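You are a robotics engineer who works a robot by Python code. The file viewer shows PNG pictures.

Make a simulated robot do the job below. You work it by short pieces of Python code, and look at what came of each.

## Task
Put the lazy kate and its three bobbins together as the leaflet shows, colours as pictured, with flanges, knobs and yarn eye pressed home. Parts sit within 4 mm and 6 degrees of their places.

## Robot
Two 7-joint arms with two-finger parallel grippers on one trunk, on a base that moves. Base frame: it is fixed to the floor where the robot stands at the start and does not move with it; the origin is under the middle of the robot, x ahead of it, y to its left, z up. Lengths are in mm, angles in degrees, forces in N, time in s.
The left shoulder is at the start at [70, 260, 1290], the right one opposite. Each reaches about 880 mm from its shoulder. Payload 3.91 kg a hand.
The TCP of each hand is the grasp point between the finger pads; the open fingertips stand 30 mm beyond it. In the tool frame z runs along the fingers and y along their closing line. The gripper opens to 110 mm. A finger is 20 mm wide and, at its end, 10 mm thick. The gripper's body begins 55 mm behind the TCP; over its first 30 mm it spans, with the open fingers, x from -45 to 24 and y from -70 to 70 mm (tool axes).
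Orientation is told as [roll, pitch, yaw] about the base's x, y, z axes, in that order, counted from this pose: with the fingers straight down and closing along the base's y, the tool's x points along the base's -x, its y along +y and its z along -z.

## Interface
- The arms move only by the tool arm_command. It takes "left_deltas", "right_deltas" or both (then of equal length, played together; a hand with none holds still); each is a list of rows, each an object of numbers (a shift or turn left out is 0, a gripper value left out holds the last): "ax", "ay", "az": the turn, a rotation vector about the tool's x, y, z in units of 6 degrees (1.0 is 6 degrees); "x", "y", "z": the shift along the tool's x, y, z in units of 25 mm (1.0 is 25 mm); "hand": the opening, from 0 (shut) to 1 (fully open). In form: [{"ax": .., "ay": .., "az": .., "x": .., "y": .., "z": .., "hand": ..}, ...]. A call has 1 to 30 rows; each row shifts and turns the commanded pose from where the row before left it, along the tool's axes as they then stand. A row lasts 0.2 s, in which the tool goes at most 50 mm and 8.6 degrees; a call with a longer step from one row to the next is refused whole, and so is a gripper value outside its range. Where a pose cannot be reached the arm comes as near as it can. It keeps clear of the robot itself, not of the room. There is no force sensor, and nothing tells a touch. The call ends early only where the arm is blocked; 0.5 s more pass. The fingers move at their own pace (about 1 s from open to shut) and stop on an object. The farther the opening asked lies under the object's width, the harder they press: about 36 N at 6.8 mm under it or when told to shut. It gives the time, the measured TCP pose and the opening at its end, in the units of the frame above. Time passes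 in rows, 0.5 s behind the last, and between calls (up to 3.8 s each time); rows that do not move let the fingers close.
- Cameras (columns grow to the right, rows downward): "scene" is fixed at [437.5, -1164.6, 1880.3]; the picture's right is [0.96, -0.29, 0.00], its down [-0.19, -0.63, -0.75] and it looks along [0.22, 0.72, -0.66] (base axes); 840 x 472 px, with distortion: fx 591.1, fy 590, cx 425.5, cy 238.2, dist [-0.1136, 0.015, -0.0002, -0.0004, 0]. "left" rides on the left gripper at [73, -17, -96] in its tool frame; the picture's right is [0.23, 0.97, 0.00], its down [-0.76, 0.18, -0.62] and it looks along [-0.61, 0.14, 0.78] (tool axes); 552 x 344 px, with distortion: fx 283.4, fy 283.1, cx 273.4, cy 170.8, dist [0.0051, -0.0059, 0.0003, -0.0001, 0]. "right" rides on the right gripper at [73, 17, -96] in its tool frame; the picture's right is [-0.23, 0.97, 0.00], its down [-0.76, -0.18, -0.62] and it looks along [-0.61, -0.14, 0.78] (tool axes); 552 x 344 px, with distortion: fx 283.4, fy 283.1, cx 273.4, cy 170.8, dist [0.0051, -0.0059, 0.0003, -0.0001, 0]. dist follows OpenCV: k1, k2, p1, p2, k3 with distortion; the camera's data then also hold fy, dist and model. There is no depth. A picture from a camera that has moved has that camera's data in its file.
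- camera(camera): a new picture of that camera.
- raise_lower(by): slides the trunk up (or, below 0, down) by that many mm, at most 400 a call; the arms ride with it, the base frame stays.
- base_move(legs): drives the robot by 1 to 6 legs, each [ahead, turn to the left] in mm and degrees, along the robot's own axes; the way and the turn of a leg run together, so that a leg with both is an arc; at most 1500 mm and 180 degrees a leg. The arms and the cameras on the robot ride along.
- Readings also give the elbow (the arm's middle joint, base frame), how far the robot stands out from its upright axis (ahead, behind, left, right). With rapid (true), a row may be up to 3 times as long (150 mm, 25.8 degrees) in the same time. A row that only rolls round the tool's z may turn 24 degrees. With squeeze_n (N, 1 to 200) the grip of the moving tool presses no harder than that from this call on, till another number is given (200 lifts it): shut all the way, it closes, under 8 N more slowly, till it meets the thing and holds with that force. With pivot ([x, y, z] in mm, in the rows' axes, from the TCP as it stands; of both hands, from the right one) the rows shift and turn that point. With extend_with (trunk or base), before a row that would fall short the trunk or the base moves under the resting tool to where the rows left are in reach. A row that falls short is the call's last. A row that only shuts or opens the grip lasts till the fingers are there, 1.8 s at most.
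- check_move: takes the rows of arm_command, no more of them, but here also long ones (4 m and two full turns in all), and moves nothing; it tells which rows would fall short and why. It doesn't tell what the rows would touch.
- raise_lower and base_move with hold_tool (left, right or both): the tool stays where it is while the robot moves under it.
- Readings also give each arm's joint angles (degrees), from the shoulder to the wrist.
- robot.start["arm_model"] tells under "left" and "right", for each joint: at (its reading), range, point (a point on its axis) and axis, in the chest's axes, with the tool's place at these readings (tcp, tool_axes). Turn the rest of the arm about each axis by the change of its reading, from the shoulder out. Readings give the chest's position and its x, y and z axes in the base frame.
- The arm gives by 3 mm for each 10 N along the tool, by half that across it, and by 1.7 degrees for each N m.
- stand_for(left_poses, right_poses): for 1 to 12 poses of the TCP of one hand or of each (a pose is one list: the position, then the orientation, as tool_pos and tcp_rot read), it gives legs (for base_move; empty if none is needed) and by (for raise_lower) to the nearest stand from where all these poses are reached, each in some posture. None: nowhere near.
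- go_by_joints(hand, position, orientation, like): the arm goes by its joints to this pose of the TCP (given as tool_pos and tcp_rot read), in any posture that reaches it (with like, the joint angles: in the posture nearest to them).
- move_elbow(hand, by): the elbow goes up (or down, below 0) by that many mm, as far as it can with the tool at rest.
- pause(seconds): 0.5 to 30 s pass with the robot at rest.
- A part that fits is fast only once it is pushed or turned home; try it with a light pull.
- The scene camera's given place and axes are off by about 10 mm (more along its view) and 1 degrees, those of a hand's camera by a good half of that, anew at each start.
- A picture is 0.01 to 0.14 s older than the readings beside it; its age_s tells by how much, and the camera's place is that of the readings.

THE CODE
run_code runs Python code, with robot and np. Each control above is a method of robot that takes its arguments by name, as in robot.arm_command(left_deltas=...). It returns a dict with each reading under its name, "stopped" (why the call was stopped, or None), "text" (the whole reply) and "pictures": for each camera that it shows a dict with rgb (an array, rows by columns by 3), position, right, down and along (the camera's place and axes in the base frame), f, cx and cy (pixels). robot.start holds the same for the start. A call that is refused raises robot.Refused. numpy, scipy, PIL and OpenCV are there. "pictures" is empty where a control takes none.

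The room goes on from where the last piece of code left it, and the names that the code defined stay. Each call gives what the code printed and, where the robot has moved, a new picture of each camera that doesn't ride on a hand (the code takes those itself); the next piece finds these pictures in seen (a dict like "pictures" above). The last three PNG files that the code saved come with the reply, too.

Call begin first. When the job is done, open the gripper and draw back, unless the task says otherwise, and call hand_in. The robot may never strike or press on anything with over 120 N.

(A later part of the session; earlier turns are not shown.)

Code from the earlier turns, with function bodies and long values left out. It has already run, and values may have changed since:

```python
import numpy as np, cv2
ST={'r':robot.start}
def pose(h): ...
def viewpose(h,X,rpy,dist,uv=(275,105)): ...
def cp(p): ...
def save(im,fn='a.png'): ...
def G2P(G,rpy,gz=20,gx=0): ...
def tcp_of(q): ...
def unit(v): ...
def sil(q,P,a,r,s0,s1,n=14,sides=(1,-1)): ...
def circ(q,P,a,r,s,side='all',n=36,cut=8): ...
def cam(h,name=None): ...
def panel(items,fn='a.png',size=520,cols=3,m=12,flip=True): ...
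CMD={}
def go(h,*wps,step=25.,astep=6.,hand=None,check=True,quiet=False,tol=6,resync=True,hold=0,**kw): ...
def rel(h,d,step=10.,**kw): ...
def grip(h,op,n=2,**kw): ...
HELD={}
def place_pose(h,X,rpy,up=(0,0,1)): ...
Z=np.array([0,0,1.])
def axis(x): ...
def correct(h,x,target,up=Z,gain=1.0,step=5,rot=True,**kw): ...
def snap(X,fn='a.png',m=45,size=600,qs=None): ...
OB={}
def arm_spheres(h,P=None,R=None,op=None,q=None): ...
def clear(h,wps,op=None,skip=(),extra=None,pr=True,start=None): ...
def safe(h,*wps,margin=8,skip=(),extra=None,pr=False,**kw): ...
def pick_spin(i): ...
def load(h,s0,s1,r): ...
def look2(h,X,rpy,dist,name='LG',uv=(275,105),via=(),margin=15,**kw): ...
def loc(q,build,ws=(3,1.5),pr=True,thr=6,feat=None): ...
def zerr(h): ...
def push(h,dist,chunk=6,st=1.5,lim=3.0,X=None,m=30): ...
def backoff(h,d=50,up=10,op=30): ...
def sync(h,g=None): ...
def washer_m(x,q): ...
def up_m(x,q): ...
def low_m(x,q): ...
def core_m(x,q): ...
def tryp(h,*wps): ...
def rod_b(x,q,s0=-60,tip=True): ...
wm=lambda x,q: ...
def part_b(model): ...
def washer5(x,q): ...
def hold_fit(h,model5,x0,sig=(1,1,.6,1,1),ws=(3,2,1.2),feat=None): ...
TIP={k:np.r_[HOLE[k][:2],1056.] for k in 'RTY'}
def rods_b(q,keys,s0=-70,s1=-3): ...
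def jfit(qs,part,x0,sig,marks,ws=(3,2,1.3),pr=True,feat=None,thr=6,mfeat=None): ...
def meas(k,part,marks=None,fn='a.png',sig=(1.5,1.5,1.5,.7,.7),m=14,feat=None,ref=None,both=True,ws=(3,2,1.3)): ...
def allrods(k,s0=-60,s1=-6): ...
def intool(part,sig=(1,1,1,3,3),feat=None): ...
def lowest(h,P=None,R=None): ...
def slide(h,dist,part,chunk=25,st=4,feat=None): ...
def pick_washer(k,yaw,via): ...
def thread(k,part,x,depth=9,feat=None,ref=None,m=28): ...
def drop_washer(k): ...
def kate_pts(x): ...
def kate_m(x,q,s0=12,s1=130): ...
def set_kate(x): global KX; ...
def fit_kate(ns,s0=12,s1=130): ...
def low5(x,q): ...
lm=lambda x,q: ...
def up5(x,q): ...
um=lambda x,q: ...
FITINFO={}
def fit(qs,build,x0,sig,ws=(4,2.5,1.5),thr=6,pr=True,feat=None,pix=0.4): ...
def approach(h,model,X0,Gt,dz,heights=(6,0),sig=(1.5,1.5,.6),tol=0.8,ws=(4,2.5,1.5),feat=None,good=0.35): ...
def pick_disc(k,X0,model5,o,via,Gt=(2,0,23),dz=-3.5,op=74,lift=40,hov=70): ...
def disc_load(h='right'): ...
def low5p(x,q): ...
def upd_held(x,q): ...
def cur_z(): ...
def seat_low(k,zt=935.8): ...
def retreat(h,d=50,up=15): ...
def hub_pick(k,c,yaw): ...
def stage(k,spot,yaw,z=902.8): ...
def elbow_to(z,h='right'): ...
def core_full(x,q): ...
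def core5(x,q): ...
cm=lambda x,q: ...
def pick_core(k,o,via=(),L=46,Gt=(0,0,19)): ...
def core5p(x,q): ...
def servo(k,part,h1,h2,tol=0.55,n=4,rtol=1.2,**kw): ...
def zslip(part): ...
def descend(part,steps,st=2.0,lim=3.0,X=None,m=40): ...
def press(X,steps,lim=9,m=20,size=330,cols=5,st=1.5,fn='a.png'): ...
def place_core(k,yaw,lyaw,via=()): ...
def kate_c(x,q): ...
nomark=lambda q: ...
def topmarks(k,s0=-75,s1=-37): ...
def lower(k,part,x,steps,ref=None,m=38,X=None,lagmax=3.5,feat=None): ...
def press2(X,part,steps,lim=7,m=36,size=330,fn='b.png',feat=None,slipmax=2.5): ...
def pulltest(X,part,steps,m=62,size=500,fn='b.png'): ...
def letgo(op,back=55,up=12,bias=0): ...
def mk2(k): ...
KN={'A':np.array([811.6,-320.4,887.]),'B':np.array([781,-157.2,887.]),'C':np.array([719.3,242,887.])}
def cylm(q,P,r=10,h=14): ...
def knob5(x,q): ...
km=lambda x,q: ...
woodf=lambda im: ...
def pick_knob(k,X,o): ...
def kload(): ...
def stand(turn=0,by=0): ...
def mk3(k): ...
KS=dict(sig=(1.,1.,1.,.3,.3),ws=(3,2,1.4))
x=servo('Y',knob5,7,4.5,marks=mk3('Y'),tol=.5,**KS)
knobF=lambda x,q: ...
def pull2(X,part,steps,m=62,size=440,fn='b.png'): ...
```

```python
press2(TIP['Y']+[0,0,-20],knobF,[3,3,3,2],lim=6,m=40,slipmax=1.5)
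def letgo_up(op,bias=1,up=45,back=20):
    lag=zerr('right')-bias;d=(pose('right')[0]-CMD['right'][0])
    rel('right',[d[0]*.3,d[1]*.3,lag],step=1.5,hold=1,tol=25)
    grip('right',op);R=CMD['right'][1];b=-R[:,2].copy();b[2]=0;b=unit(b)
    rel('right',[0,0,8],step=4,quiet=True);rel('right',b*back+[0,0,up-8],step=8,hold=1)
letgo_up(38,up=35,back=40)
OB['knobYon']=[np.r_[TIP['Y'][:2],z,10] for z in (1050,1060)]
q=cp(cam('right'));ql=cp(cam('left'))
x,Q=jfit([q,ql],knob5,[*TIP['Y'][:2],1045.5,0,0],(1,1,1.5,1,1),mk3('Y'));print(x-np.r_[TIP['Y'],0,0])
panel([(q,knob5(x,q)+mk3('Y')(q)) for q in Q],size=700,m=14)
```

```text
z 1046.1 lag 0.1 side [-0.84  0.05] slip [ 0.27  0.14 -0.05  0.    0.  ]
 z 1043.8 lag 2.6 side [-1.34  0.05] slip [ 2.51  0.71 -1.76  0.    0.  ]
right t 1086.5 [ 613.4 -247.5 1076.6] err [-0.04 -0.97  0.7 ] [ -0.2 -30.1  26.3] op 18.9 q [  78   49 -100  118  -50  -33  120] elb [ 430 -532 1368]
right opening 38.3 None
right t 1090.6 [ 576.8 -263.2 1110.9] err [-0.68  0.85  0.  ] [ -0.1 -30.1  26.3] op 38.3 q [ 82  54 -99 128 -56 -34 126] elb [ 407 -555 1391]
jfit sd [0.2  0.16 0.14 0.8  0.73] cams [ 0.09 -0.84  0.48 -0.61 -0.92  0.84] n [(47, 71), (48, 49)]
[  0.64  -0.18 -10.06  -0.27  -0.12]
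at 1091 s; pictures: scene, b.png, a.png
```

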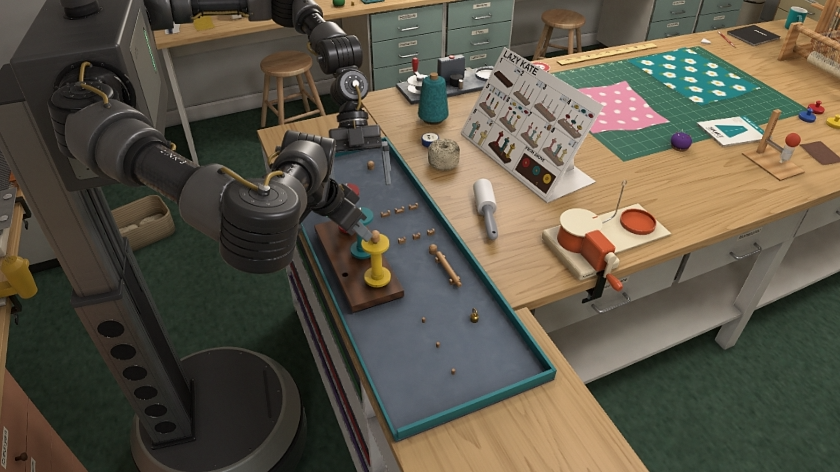

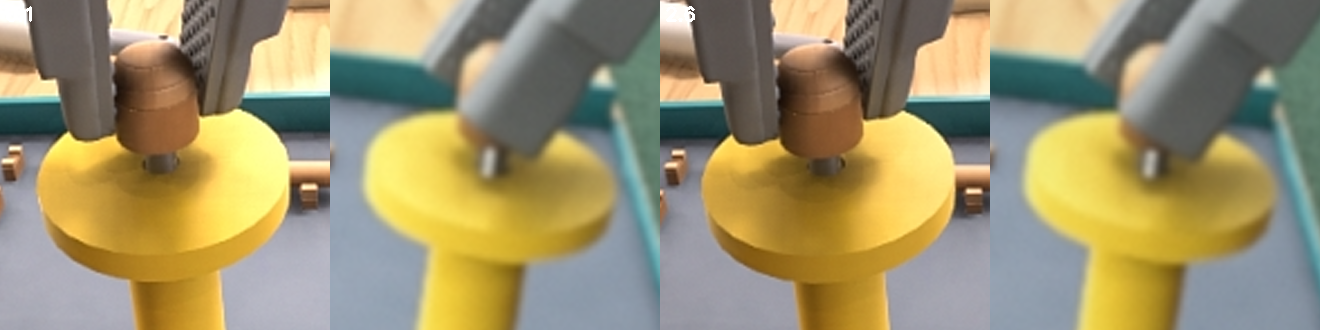

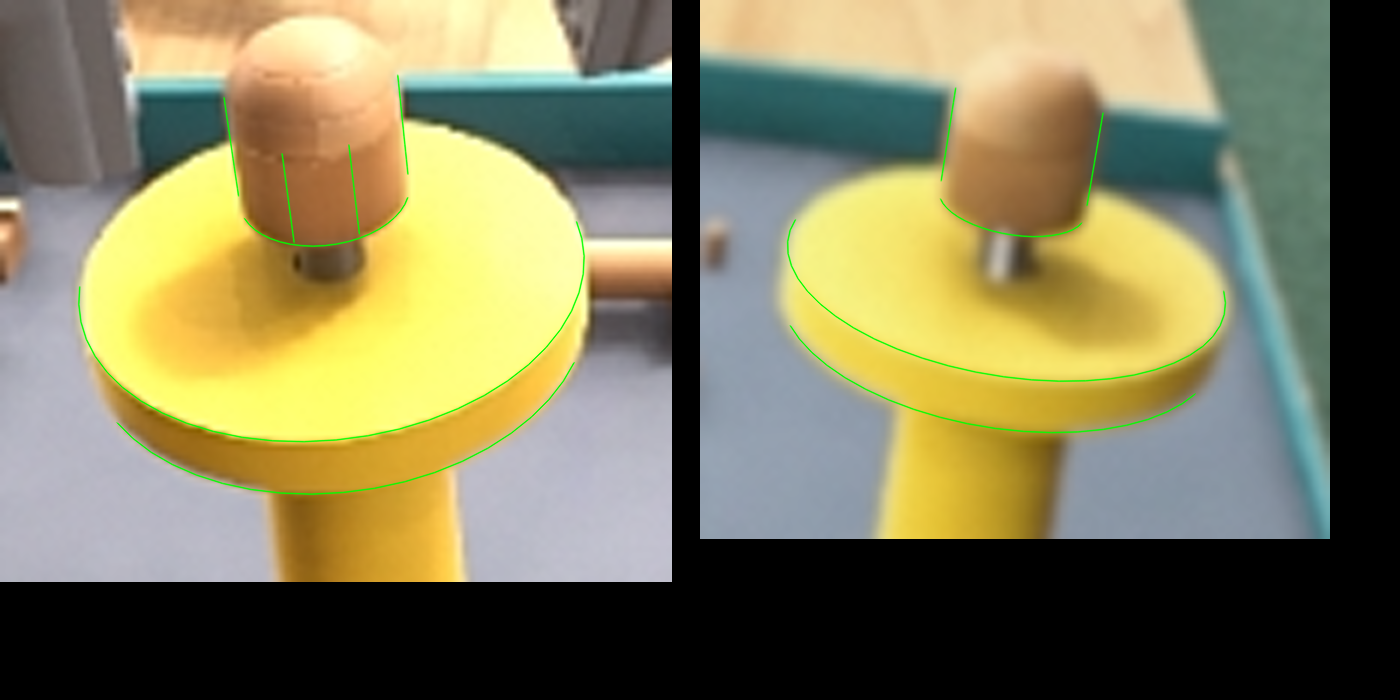

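```python
def parkL(): safe('left',(CMD['left'][0]+[5,15,50],None),(np.array([650,90,1230.]),[0,-36,-98]),(np.array([560,420,1300.]),[0,-30,-90]),step=25)
parkL()
safe('right',(CMD['right'][0]+[0,-20,45],[0,-30,32]),(np.array([700,-320,1160.]),[0,-30,55]),(np.array([770,-290,1110.]),[0,-30,75]),step=16,pr=True,hand=36)
stand(15,-185)
o=[0,-30,102];Pg=G2P(KN['B']+[0,0,12.5],o,23,2)
print(tryp('right',(Pg+[0,-15,110],[0,-30,92]),(Pg+[0,0,50],o),(Pg,o)))
safe('right',(Pg+[0,-15,110],[0,-30,92]),(Pg+[0,0,45],o),step=12,astep=4,hold=2,pr=True)
clear('right',[(Pg,o)],skip=['knobB'])
qb=cp(cam('right','kB'));X=fit([qb],km,KN['B']+[0,0,.3],(2,2,.3),ws=(5,3,1.5));print(X,FITINFO['good'])
panel([(qb,km(X,qb))],size=750,m=45)
```

```text
left t 1096.3 [ 560.2  417.7 1300.2] err [ 0.2 -2.3  0.2] [ -0.1 -30.  -89.8] op 110.1 q [ 124   69 -114  101  -78   38   37] elb [ 316  600 1512]
  clr finger:41(knobYon) body:123(knobYon) cam:177(knobYon) wrist:154(knobYon) arm:199(knobYon)
  clr finger:63(knobYon) body:141(knobYon) cam:184(knobYon) wrist:180(knobYon) arm:224(knobYon)
  clr finger:95(knobYon) body:123(knobYon) cam:181(knobYon) wrist:179(knobYon) arm:214(knobYon)
right t 1100.5 [ 770.2 -291.3 1110.5] err [ 0.2 -1.3  0.5] [  0.2 -30.3  74.8] op 36.2 q [  86   33 -104   58  -53   28   46] elb [ 496 -445 1407]
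[99.8, -2.5, 14.5] [101.1, 0.8, 1243.7] [769.1, -293.0, 1112.9] [0.0, -30.1, 75.0] [438.1, 522.2, 1300.4] [109.1, 60.9, -99.5, 79.9, -74.6, 27.2, 54.3] [503.3, -491.9, 1307.3]
every row is in reach
  clr finger:88(knobB) body:73(upYon) cam:118(upYon) wrist:123(upYon) arm:147(knobYon)
  clr finger:25(knobB) body:70(upYon) cam:89(post) wrist:102(upYon) arm:120(upYon)
right t 1111.1 [ 783.2 -166.3  964.2] err [ 0.17  0.45 -1.22] [  0.3 -30.  102. ] op 36.2 q [  92   41 -106   66  -61   34   33] elb [ 581 -382 1250]
  clr finger:12(post) body:38(rim) cam:44(post) wrist:77(post) arm:101(knobYon)
fit [ 782.1  -157.14  887.33] sd [0.05 0.28 0.28] n [38] mad 0.10
[ 782.1  -157.14  887.33] 0.7916666666666666
at 1111 s; pictures: scene, a.png
```

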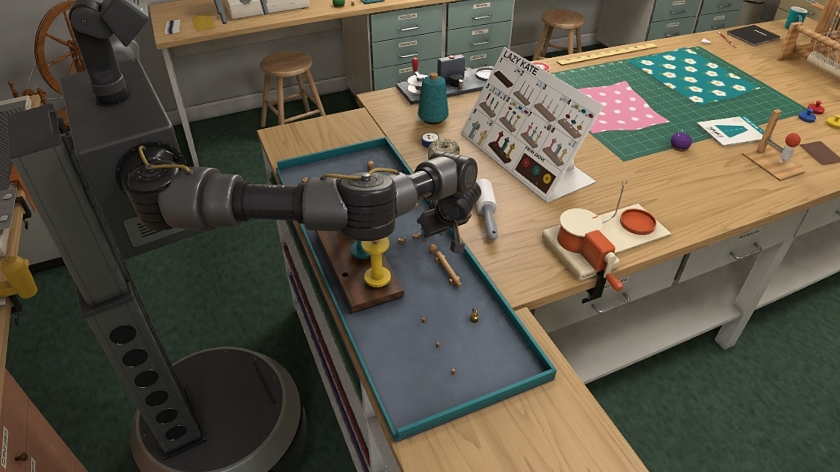

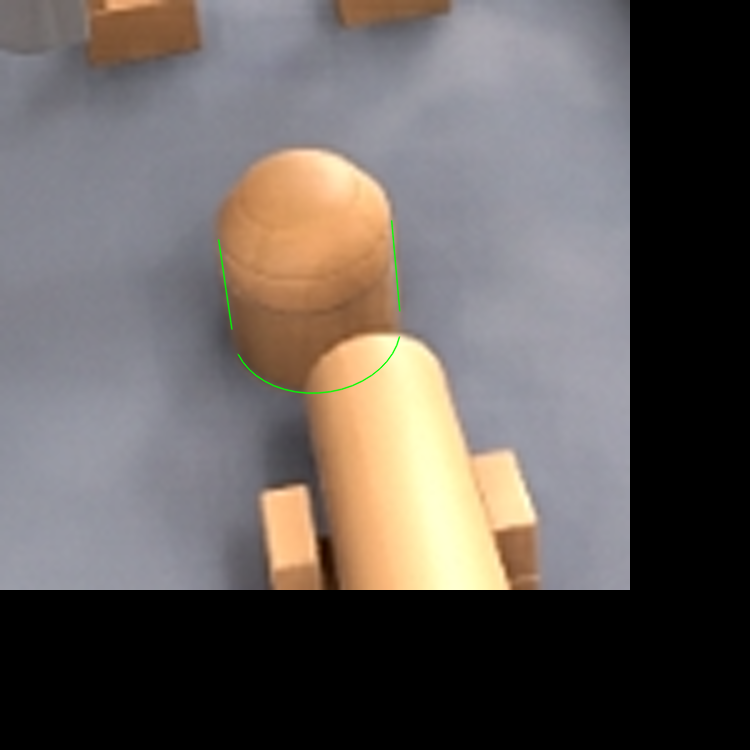

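```python
def dome(q,P,a,h0,rs,amax=32,n=14):
    c=P+a*h0;v=unit(c-q['position']);u=unit(a-v*(a@v));w=np.cross(v,u);th=np.radians(np.linspace(-amax,amax,n))[:,None]
    return [c+rs*(np.cos(th)*u+np.sin(th)*w)]
XA=np.array([812.3,-320.3,887.2])
for qq,XX in ((qb,X),(cp('kA1'),XA),(cp('kA2'),XA)):
    f=lambda x,q:km(x,q)+dome(q,np.array(x[:3]),Z,x[3],x[4])
    y=fit([qq],f,[*XX,15.5,9.],(1.5,1.5,.2,2,2),ws=(4,2.5,1.5));print(y,y[3]+y[4])
panel([(qq,f(y,qq))],size=700,m=20)
```

```text
fit [ 782.1  -157.16  887.35   13.51    9.62] sd [0.05 0.22 0.19 1.72 1.28] n [52] mad 0.09
[ 782.1  -157.16  887.35   13.51    9.62] 23.135068351037937
fit [ 811.44 -320.63  887.17   13.62    9.45] sd [0.11 0.19 0.2  1.87 1.38] n [62] mad 0.13
[ 811.44 -320.63  887.17   13.62    9.45] 23.075832625864457
fit [ 812.4  -320.05  887.24   12.73   10.17] sd [0.05 0.22 0.2  1.78 1.38] n [62] mad 0.11
[ 812.4  -320.05  887.24   12.73   10.17] 22.89595838858089
at 1111 s; pictures: a.png
```

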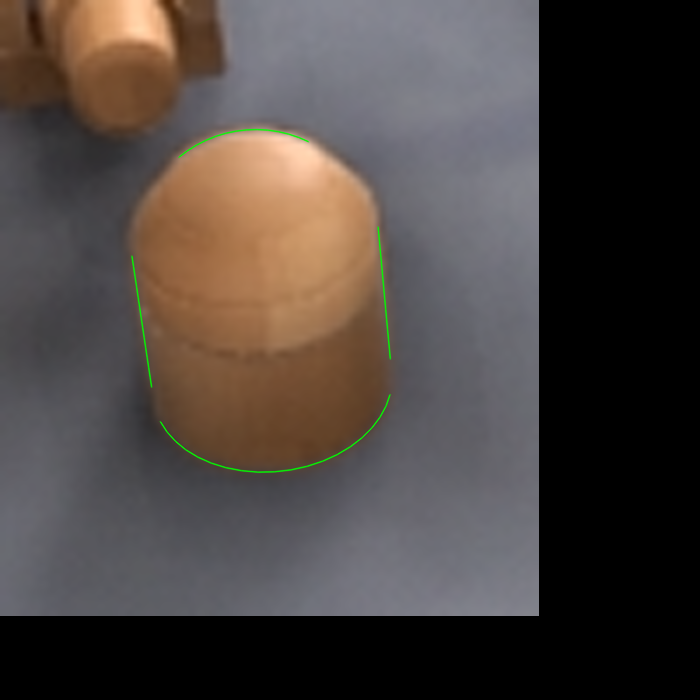

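```python
def knob5(x,q):
    P=np.array(x[:3]);a=axis(x)
    return sil(q,P,a,10,1.5,15,14)+circ(q,P,a,10,0,'near',40,14)+dome(q,P,a,13.3,9.7)
def pick_knob(k,X,o,model=None):
    model=model or km
    X2,q0=approach('right',model,X,(2,0,23),12.,heights=(16,6,0),sig=(1.2,1.2,.25),tol=1.0)
    grip('right',0);assert 16<ST['r']['right_opening']<22
    rel('right',[0,0,10],step=2.5,quiet=True);rel('right',[0,0,40],step=8,hold=1);OB.pop('knob'+k,None)
    q=cp(cam('right'));P,R=tcp_of(q);P0,R0=tcp_of(q0);Xt=R0.T@(X2-P0);Xt[1]=0;print('in tool before closing',Xt)
    x,q=hold_fit('right',knob5,[*(P+R@Xt),0,0],sig=(.6,.6,.4,.3,.3))
    panel([(q0,model(X2,q0)),(q,knob5(x,q))],size=620,m=30)
kmB=lambda x,q:sil(q,np.array(x[:3]),Z,10,7,15,14)+dome(q,np.array(x[:3]),Z,13.3,9.7,n=20)
pick_knob('B',X,o,kmB)
```

```text
part-nominal [ 0.01  0.15 -0.02] to go [  1.52   0.02 -44.02] good 0.98
 part-nominal [-0.08 -0.34  0.18] to go [  0.43   0.08 -16.36] good 0.96
 part-nominal [-1.21  0.51 -0.12] to go [-0.99  0.53 -6.22] good 0.94
 part-nominal [-0.92  1.85 -0.79] to go [ 1.    0.49 -0.98] good 0.96
 part-nominal [-0.12  0.11 -0.54] to go [-0.48 -0.99  0.91] good 0.90
 part-nominal [-0.18  0.88 -0.95] to go [-0.21 -0.38  0.17] good 0.94
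right opening 19.0 None
right t 1120.2 [ 785.1 -166.7  971.2] err [ 0.58 -0.06  0.45] [  0.2 -30.  101.9] op 19.0 q [  96   41 -110   67  -60   36   35] elb [ 583 -380 1258]
in tool before closing [ 8.2   0.   33.08]
fit [ 782.24 -154.76  938.43   -0.02    0.  ] sd [0.1  0.42 0.25 0.29 0.3 ] n [46] mad 0.18
held [ 6.33 -0.62 34.39] [-0.5   0.   -0.87]
at 1120 s; pictures: scene, a.png
```

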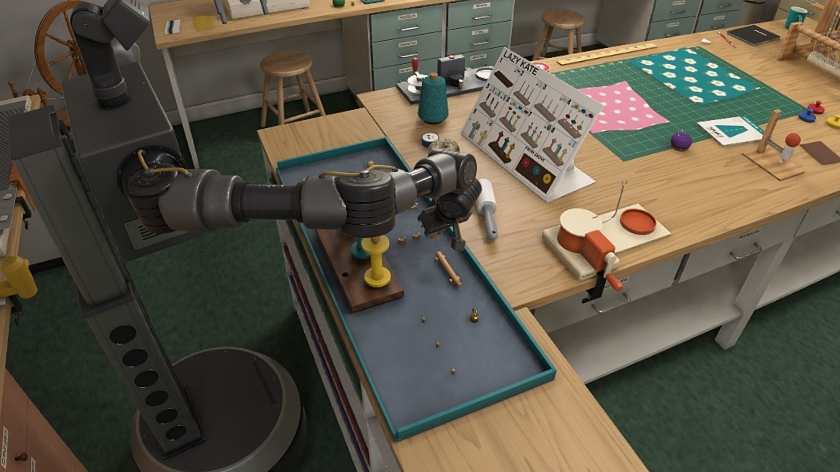

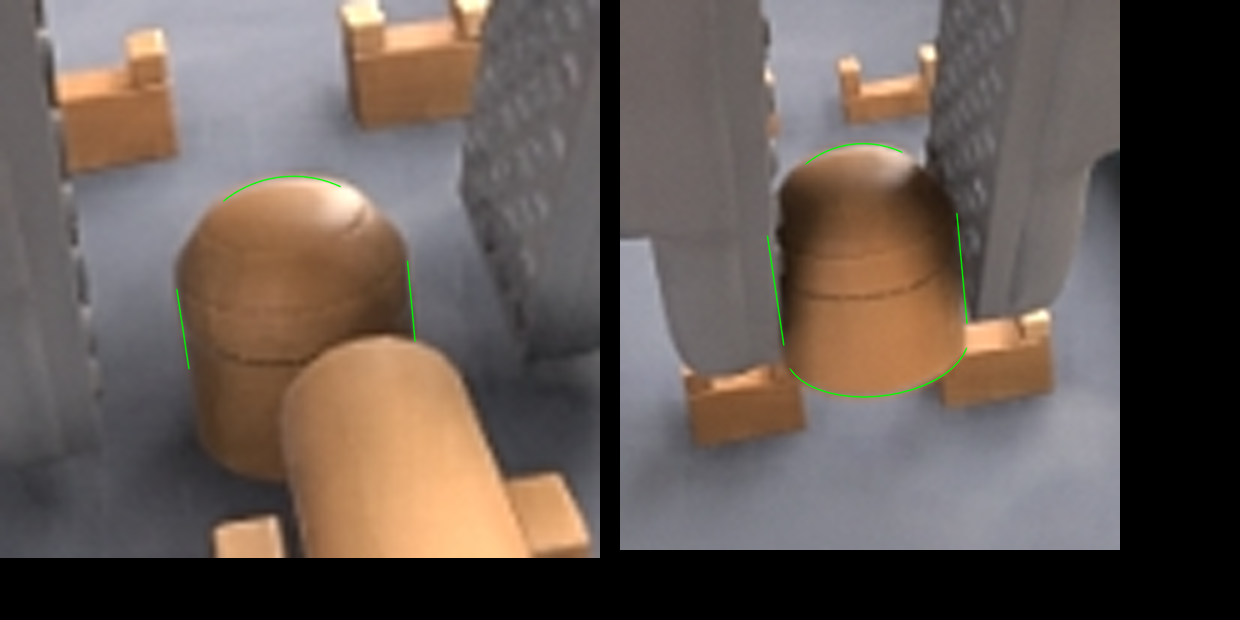

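```python
HELD['right'][0]=np.array([8.8,0,31.6])
safe('right',(CMD['right'][0]+[0,-15,70],[0,-30,92]),(np.array([770,-260,1110.]),[0,-30,75]),(np.array([720,-260,1150.]),[0,-30,55]),step=14,extra=kload(),pr=True)
stand(-15,185)
oR=[0,-30,28]
P1,R1=place_pose('right',TIP['T']+[0,0,10],oR)
print(tryp('right',(P1+[15,-5,45],R1),(P1,R1),(P1+[0,0,-30],R1)))
safe('right',(P1+[15,-5,45],R1),extra=kload(),step=14,astep=5,hold=1,pr=True)
oL=[0,-40,-106];PL=viewpose('left',TIP['T']+[0,0,0],oL,258,(275,118));vl=(np.array([660,120,1220.]),[0,-36,-100])
safe('left',vl,(PL+[0,0,40],oL),(PL,oL),step=20,hold=1,pr=True)
go('right',(P1+[0,0,20],R1),(P1,R1),step=6,hold=2)
x,Q=meas('T',knob5,marks=mk3('T'),sig=(1.5,1.5,1.5,.3,.3),ws=(4,2.5,1.5))
```

```text
clr finger:47(post) body:73(upYon) cam:109(post) wrist:109(upYon) arm:131(upYon) load:37(post)
  clr finger:107(upYon) body:80(upYon) cam:125(upYon) wrist:132(knobYon) arm:158(knobYon) load:99(post)
  clr finger:96(knobYon) body:107(knobYon) cam:147(knobYon) wrist:163(knobYon) arm:199(knobYon) load:100(knobYon)
right t 1124.5 [ 719.6 -261.3 1150.3] err [-0.4 -1.3  0.3] [ -0.2 -30.1  55.2] op 19.0 q [115  66 -94 104 -75  14  92] elb [ 474 -519 1308]
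[98.0, 1.0, -0.9] [101.0, 0.7, 1423.2] [719.1, -261.5, 1147.6] [0.0, -29.7, 54.8] [561.8, 417.3, 1299.5] [89.4, 44.1, -98.3, 90.1, -52.0, 4.4, 81.4] [456.4, -507.8, 1415.3]
every row is in reach
  clr finger:54(rodT) body:109(knobYon) cam:122(knobYon) wrist:142(knobYon) arm:182(knobYon) load:46(rodT)
right t 1133.8 [ 617.2 -153.4 1145.1] err [0.04 0.17 2.33] [  0.1 -30.1  28.1] op 19.0 q [ 90  34 -99 121 -64 -30 142] elb [ 492 -449 1417]
  clr finger:195(other) body:225(other) cam:328(other) wrist:267(other) arm:304(other)
  clr finger:77(other) body:76(other) cam:183(other) wrist:117(other) arm:155(other)
  clr finger:52(rodR) body:74(other) cam:157(upRon) wrist:110(other) arm:143(other)
left t 1139.7 [ 628.3  -26.  1129.2] err [-1.37  0.11  0.3 ] [  -0.2  -40.  -106. ] op 110.1 q [  92   16 -112   87  -34   23   64] elb [ 546  331 1421]
right t 1142.3 [ 602.5 -148.2 1097.6] err [ 0.34  0.37 -0.17] [  0.2 -30.1  27.6] op 19.0 q [  84   33 -101  121  -61  -36  141] elb [ 493 -442 1379]
jfit sd [0.19 0.11 0.16 0.3  0.29] cams [ 0.53  0.17  0.99 -0.09  0.19  0.34] n [(46, 89), (37, 48)]
pred [-0.58  0.46 10.11 -0.16 -0.02] meas [ 2.7   1.73 10.21 -0.16 -0.  ]
   in tool [ 6.79 -0.29 33.89] held [ 8.8  0.  31.6]
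at 1142 s; pictures: scene, a.png
```

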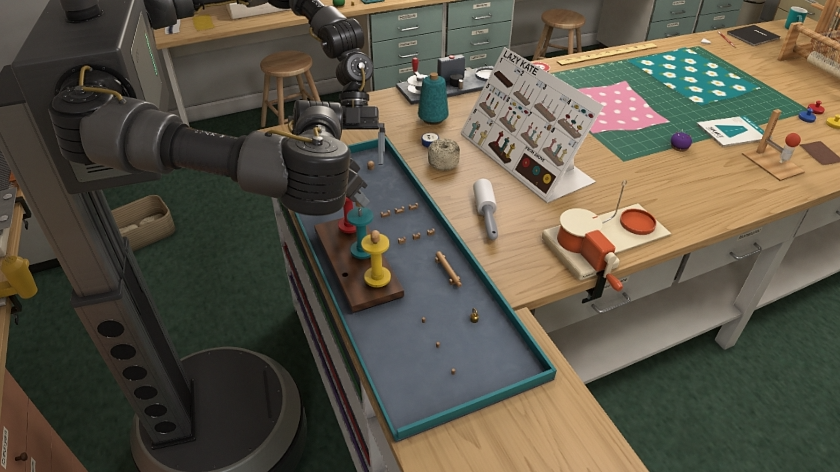

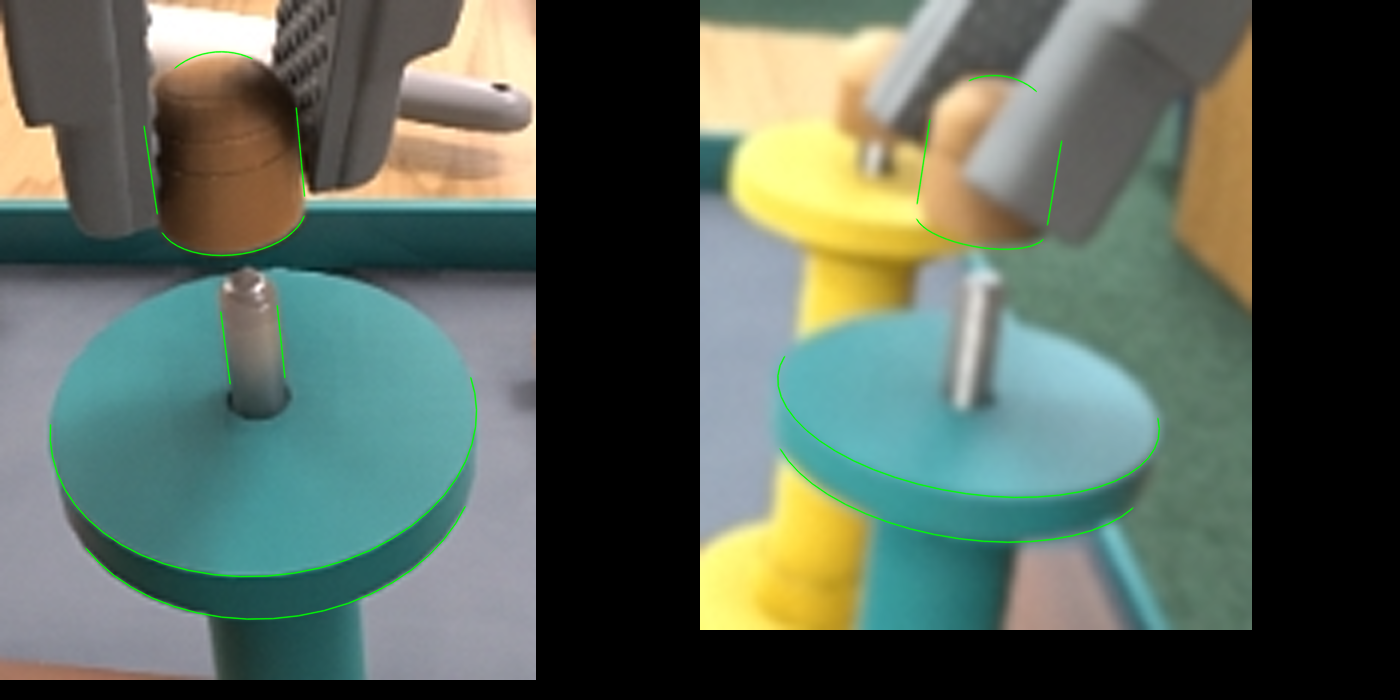

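```python
HELD['right'][0]=np.array([6.8,-.2,33.9])
correct('right',x,TIP['T']+[0,0,7],rot=False,hold=2,quiet=True)
x,Q1=meas('T',knob5,marks=mk3('T'),fn='b.png',**KS)
oL=[0,-40,-118];PL=viewpose('left',TIP['T']+[0,0,0],oL,258,(275,118))
safe('left',(PL,oL),step=12,hold=2)
x,Q=meas('T',knob5,marks=mk3('T'),**KS)
```

```text
jfit sd [0.19 0.14 0.15 0.29 0.29] cams [ 0.73 -0.13  0.64 -0.19  0.1   0.32] n [(39, 86), (38, 48)]
pred [-0.2   0.71  5.98 -0.1   0.02] meas [-0.21 -0.43  6.62 -0.01 -0.11]
   in tool [ 7.84 -0.71 33.37] held [ 6.8 -0.2 33.9]
left t 1144.3 [ 654.4  -33.6 1128.6] err [ 0.53 -0.67 -0.3 ] [  -0.1  -40.2 -117.9] op 110.1 q [  93    8 -116   72  -35   40   52] elb [ 552  280 1427]
jfit sd [0.19 0.14 0.14 0.29 0.29] cams [ 0.67 -0.22  0.76 -0.37 -0.2   0.59] n [(43, 87), (43, 49)]
pred [-0.34  1.1   5.99 -0.11  0.02] meas [-0.24  0.02  6.75 -0.01 -0.13]
   in tool [ 7.65 -0.65 33.48] held [ 6.8 -0.2 33.9]
at 1144 s; pictures: scene, b.png, a.png
```

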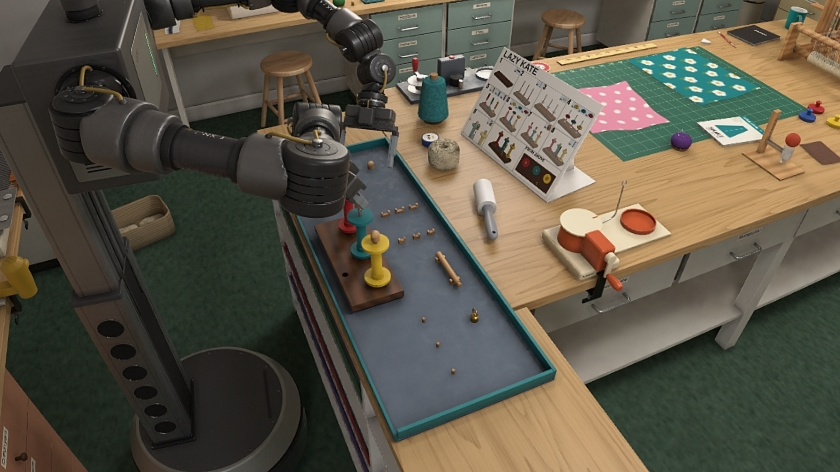

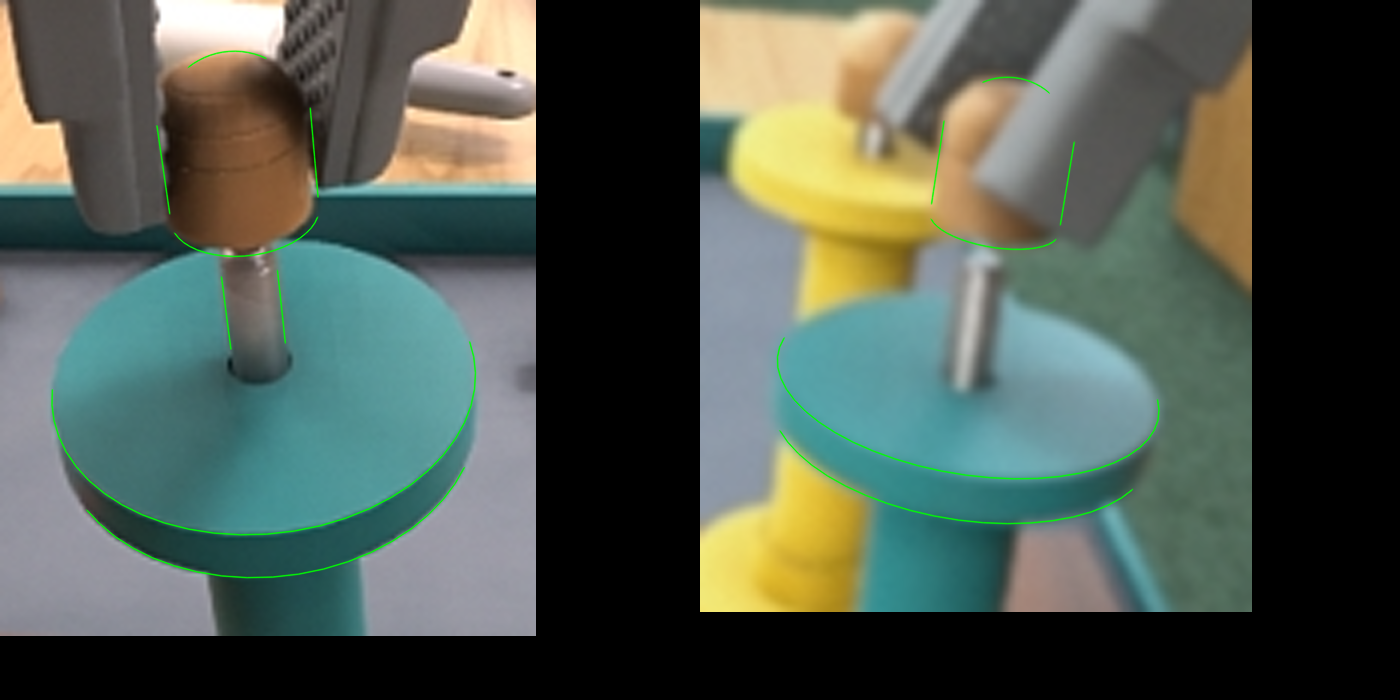

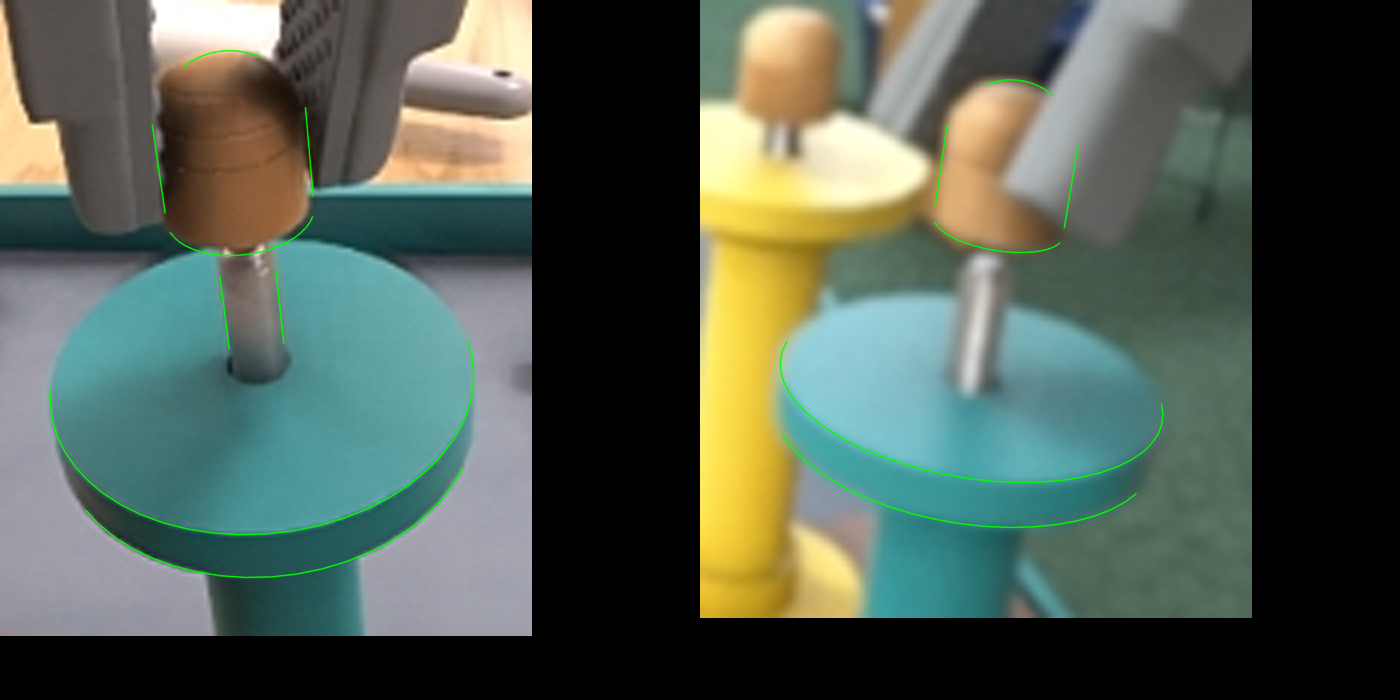

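```python
def knob5n(x,q):
    P=np.array(x[:3]);a=axis(x)
    return sil(q,P,a,10,1.5,13,14)+circ(q,P,a,10,0,'near',48,14)
knobF=lambda x,q:knob5n([*x[:3],0,0],q)
x,Q=meas('T',knob5n,marks=mk3('T'),**KS)
if np.hypot(*(x[:2]-TIP['T'][:2]))>.6: x=servo('T',knob5n,4,6.5,marks=mk3('T'),tol=.55,**KS)
ok=lower('T',knobF,x,[x[2]-1056-1,2.5,2.5,2,2,2],m=26,lagmax=4.5)
```

```text
jfit sd [0.18 0.14 0.14 0.29 0.3 ] cams [ 0.81 -0.18  0.59 -0.39 -0.21  0.58] n [(27, 87), (33, 49)]
pred [-0.34  1.1   5.99 -0.11  0.02] meas [-0.07  0.65  7.25 -0.04  0.06]
   in tool [ 7.04 -0.14 33.06] held [ 6.8 -0.2 33.9]
jfit sd [0.18 0.14 0.14 0.29 0.3 ] cams [ 0.79 -0.19  0.62 -0.4  -0.22  0.58] n [(27, 87), (33, 49)]
pred [-0.34  1.1   5.99 -0.11  0.02] meas [-0.08  0.64  7.27 -0.04  0.05]
   in tool [ 7.04 -0.15 33.06] held [ 6.8 -0.2 33.9]
jfit sd [0.17 0.1  0.13 0.29 0.29] cams [ 0.67  0.17  0.65 -0.63 -0.13  0.62] n [(35, 87), (33, 50)]
pred [ 0.02 -0.31  2.33 -0.12 -0.12] meas [-0.24 -0.6   4.05 -0.15 -0.07]
   in tool [ 7.2  -0.15 32.48] held [ 6.8 -0.2 33.9]
jfit sd [0.18 0.1  0.13 0.29 0.29] cams [ 0.28  0.29  0.36 -0.67 -0.2   0.59] n [(35, 87), (33, 50)]
pred [ 0.66 -0.56  4.53 -0.13  0.02] meas [-0.05 -0.72  5.94 -0.15  0.09]
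   in tool [ 7.23 -0.15 32.46] held [ 6.8 -0.2 33.9]
jfit sd [0.17 0.13 0.13 0.29 0.3 ] cams [ 0.58  0.26  0.53 -0.72 -0.15  0.59] n [(22, 88), (34, 50)]
pred [ 0.7   0.45  3.36 -0.1   0.03] meas [ 0.45  0.51  4.78 -0.05  0.03]
   in tool [ 7.11  0.   32.74] held [ 6.8 -0.2 33.9]
jfit sd [0.18 0.1  0.14 0.29 0.29] cams [ 0.96  0.1   0.35 -0.58 -0.15  0.65] n [(36, 87), (33, 50)]
pred [ 0.27 -0.62  5.29 -0.1   0.04] meas [ 0.36 -0.95  6.65 -0.08  0.11]
   in tool [ 7.18 -0.15 32.57] held [ 6.8 -0.2 33.9]
slip [0.22 0.14 0.11 0.   0.  ] at [ 0.65 -0.03  0.33] lag 1.8
slip [0.29 0.14 0.07 0.   0.  ] at [ 0.12  0.88 -2.52] lag 0.2
slip [-0.22 -0.18  0.47  0.    0.  ] at [-0.36  1.08 -3.89] lag 1.5
slip [0.29 0.15 0.04 0.   0.  ] at [ 1.06 -0.06 -7.7 ] lag 0.0
slip [-0.22 -0.21  0.43  0.    0.  ] at [ 0.01  0.45 -8.69] lag 1.1
slip [ 0.31  0.13 -0.03  0.    0.  ] at [  0.25   0.25 -10.82] lag 1.1
ok True
at 1152 s; pictures: scene, a.png, b.png
```

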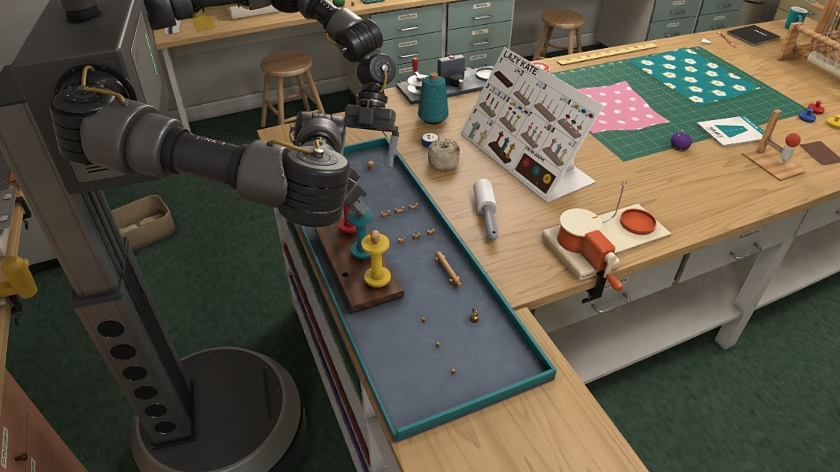

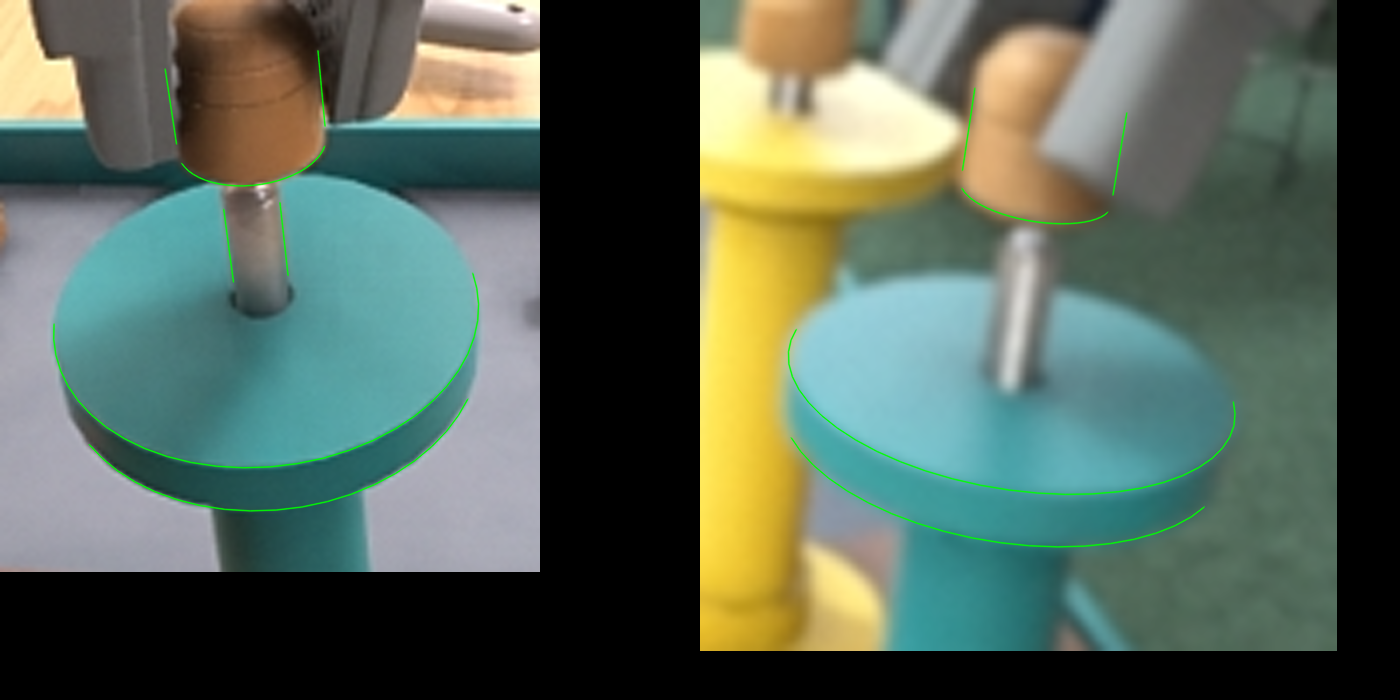

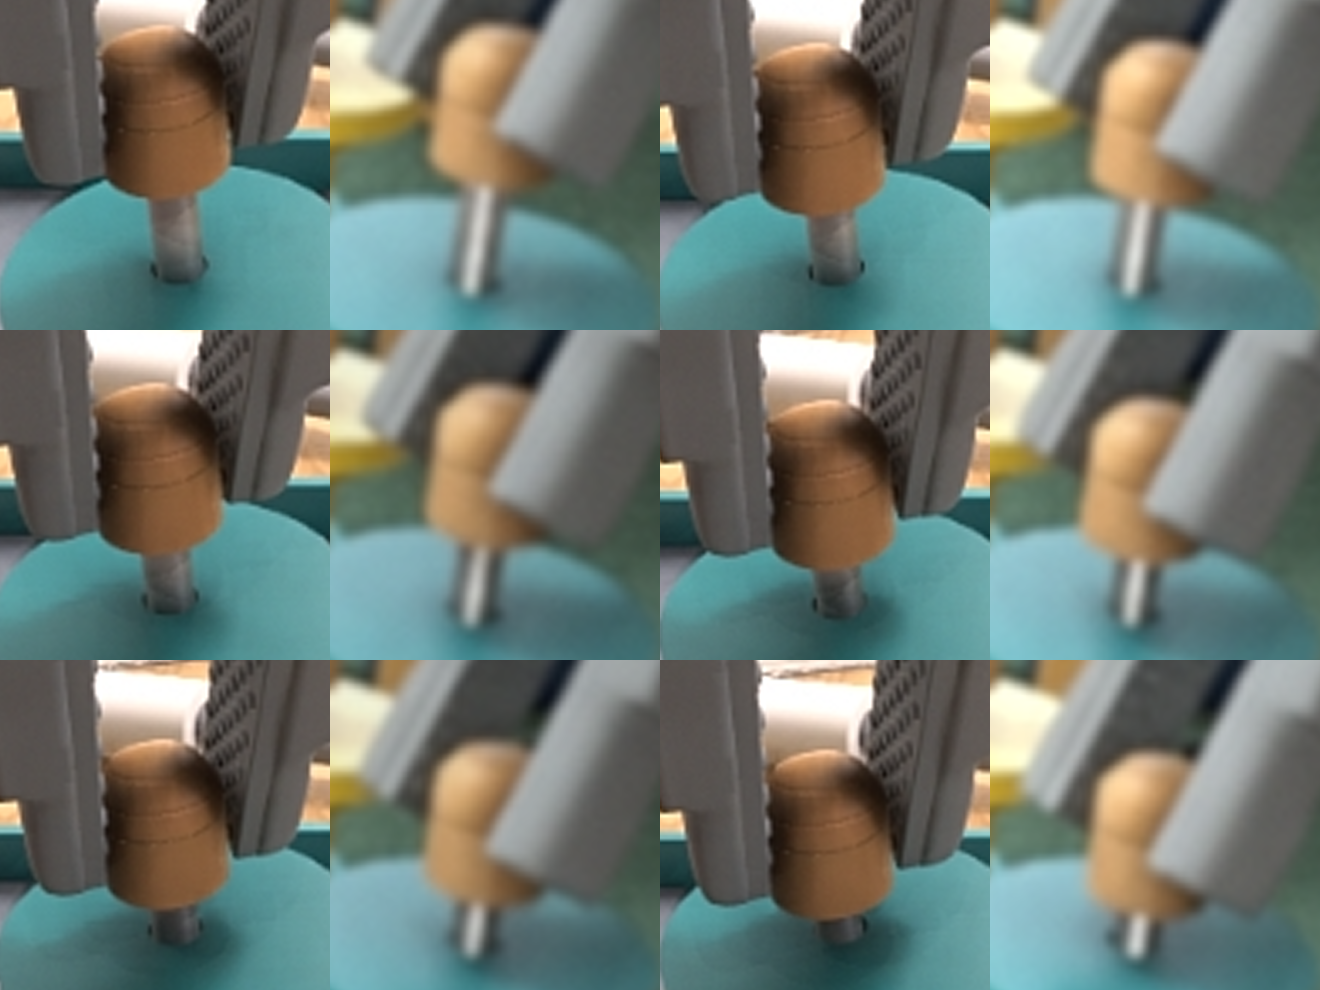

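```python
press2(TIP['T']+[0,0,-6],knobF,[2,2,2,2,2,1.5],lim=8.3,m=26,slipmax=3,fn='a.png')
pull2(TIP['T']+[0,0,-20],knobF,[zerr('right')-1,3,3],m=40)
```

```text
z 1044.8 lag 3.0 side [0.89 1.  ] slip [0.21 0.11 0.03 0.   0.  ]
 z 1045.3 lag 4.0 side [0.59 0.8 ] slip [-0.26 -0.19  0.42  0.    0.  ]
 z 1044.3 lag 5.1 side [0.29 0.9 ] slip [0.2  0.07 0.01 0.   0.  ]
 z 1043.6 lag 6.9 side [0.49 1.1 ] slip [0.17 0.1  0.08 0.   0.  ]
 z 1045.2 lag 9.3 side [1.29 2.1 ] slip [-0.37 -0.3   1.44  0.    0.  ]
 z 1044.8 lag 1.2 slip [0.45 0.12 0.94 0.   0.  ]
 z 1045.3 lag -0.5 slip [0.51 0.2  0.93 0.   0.  ]
 z 1049.2 lag -1.3 slip [-0.17 -0.18  1.47  0.    0.  ]
at 1159 s; pictures: scene, a.png, b.png
```

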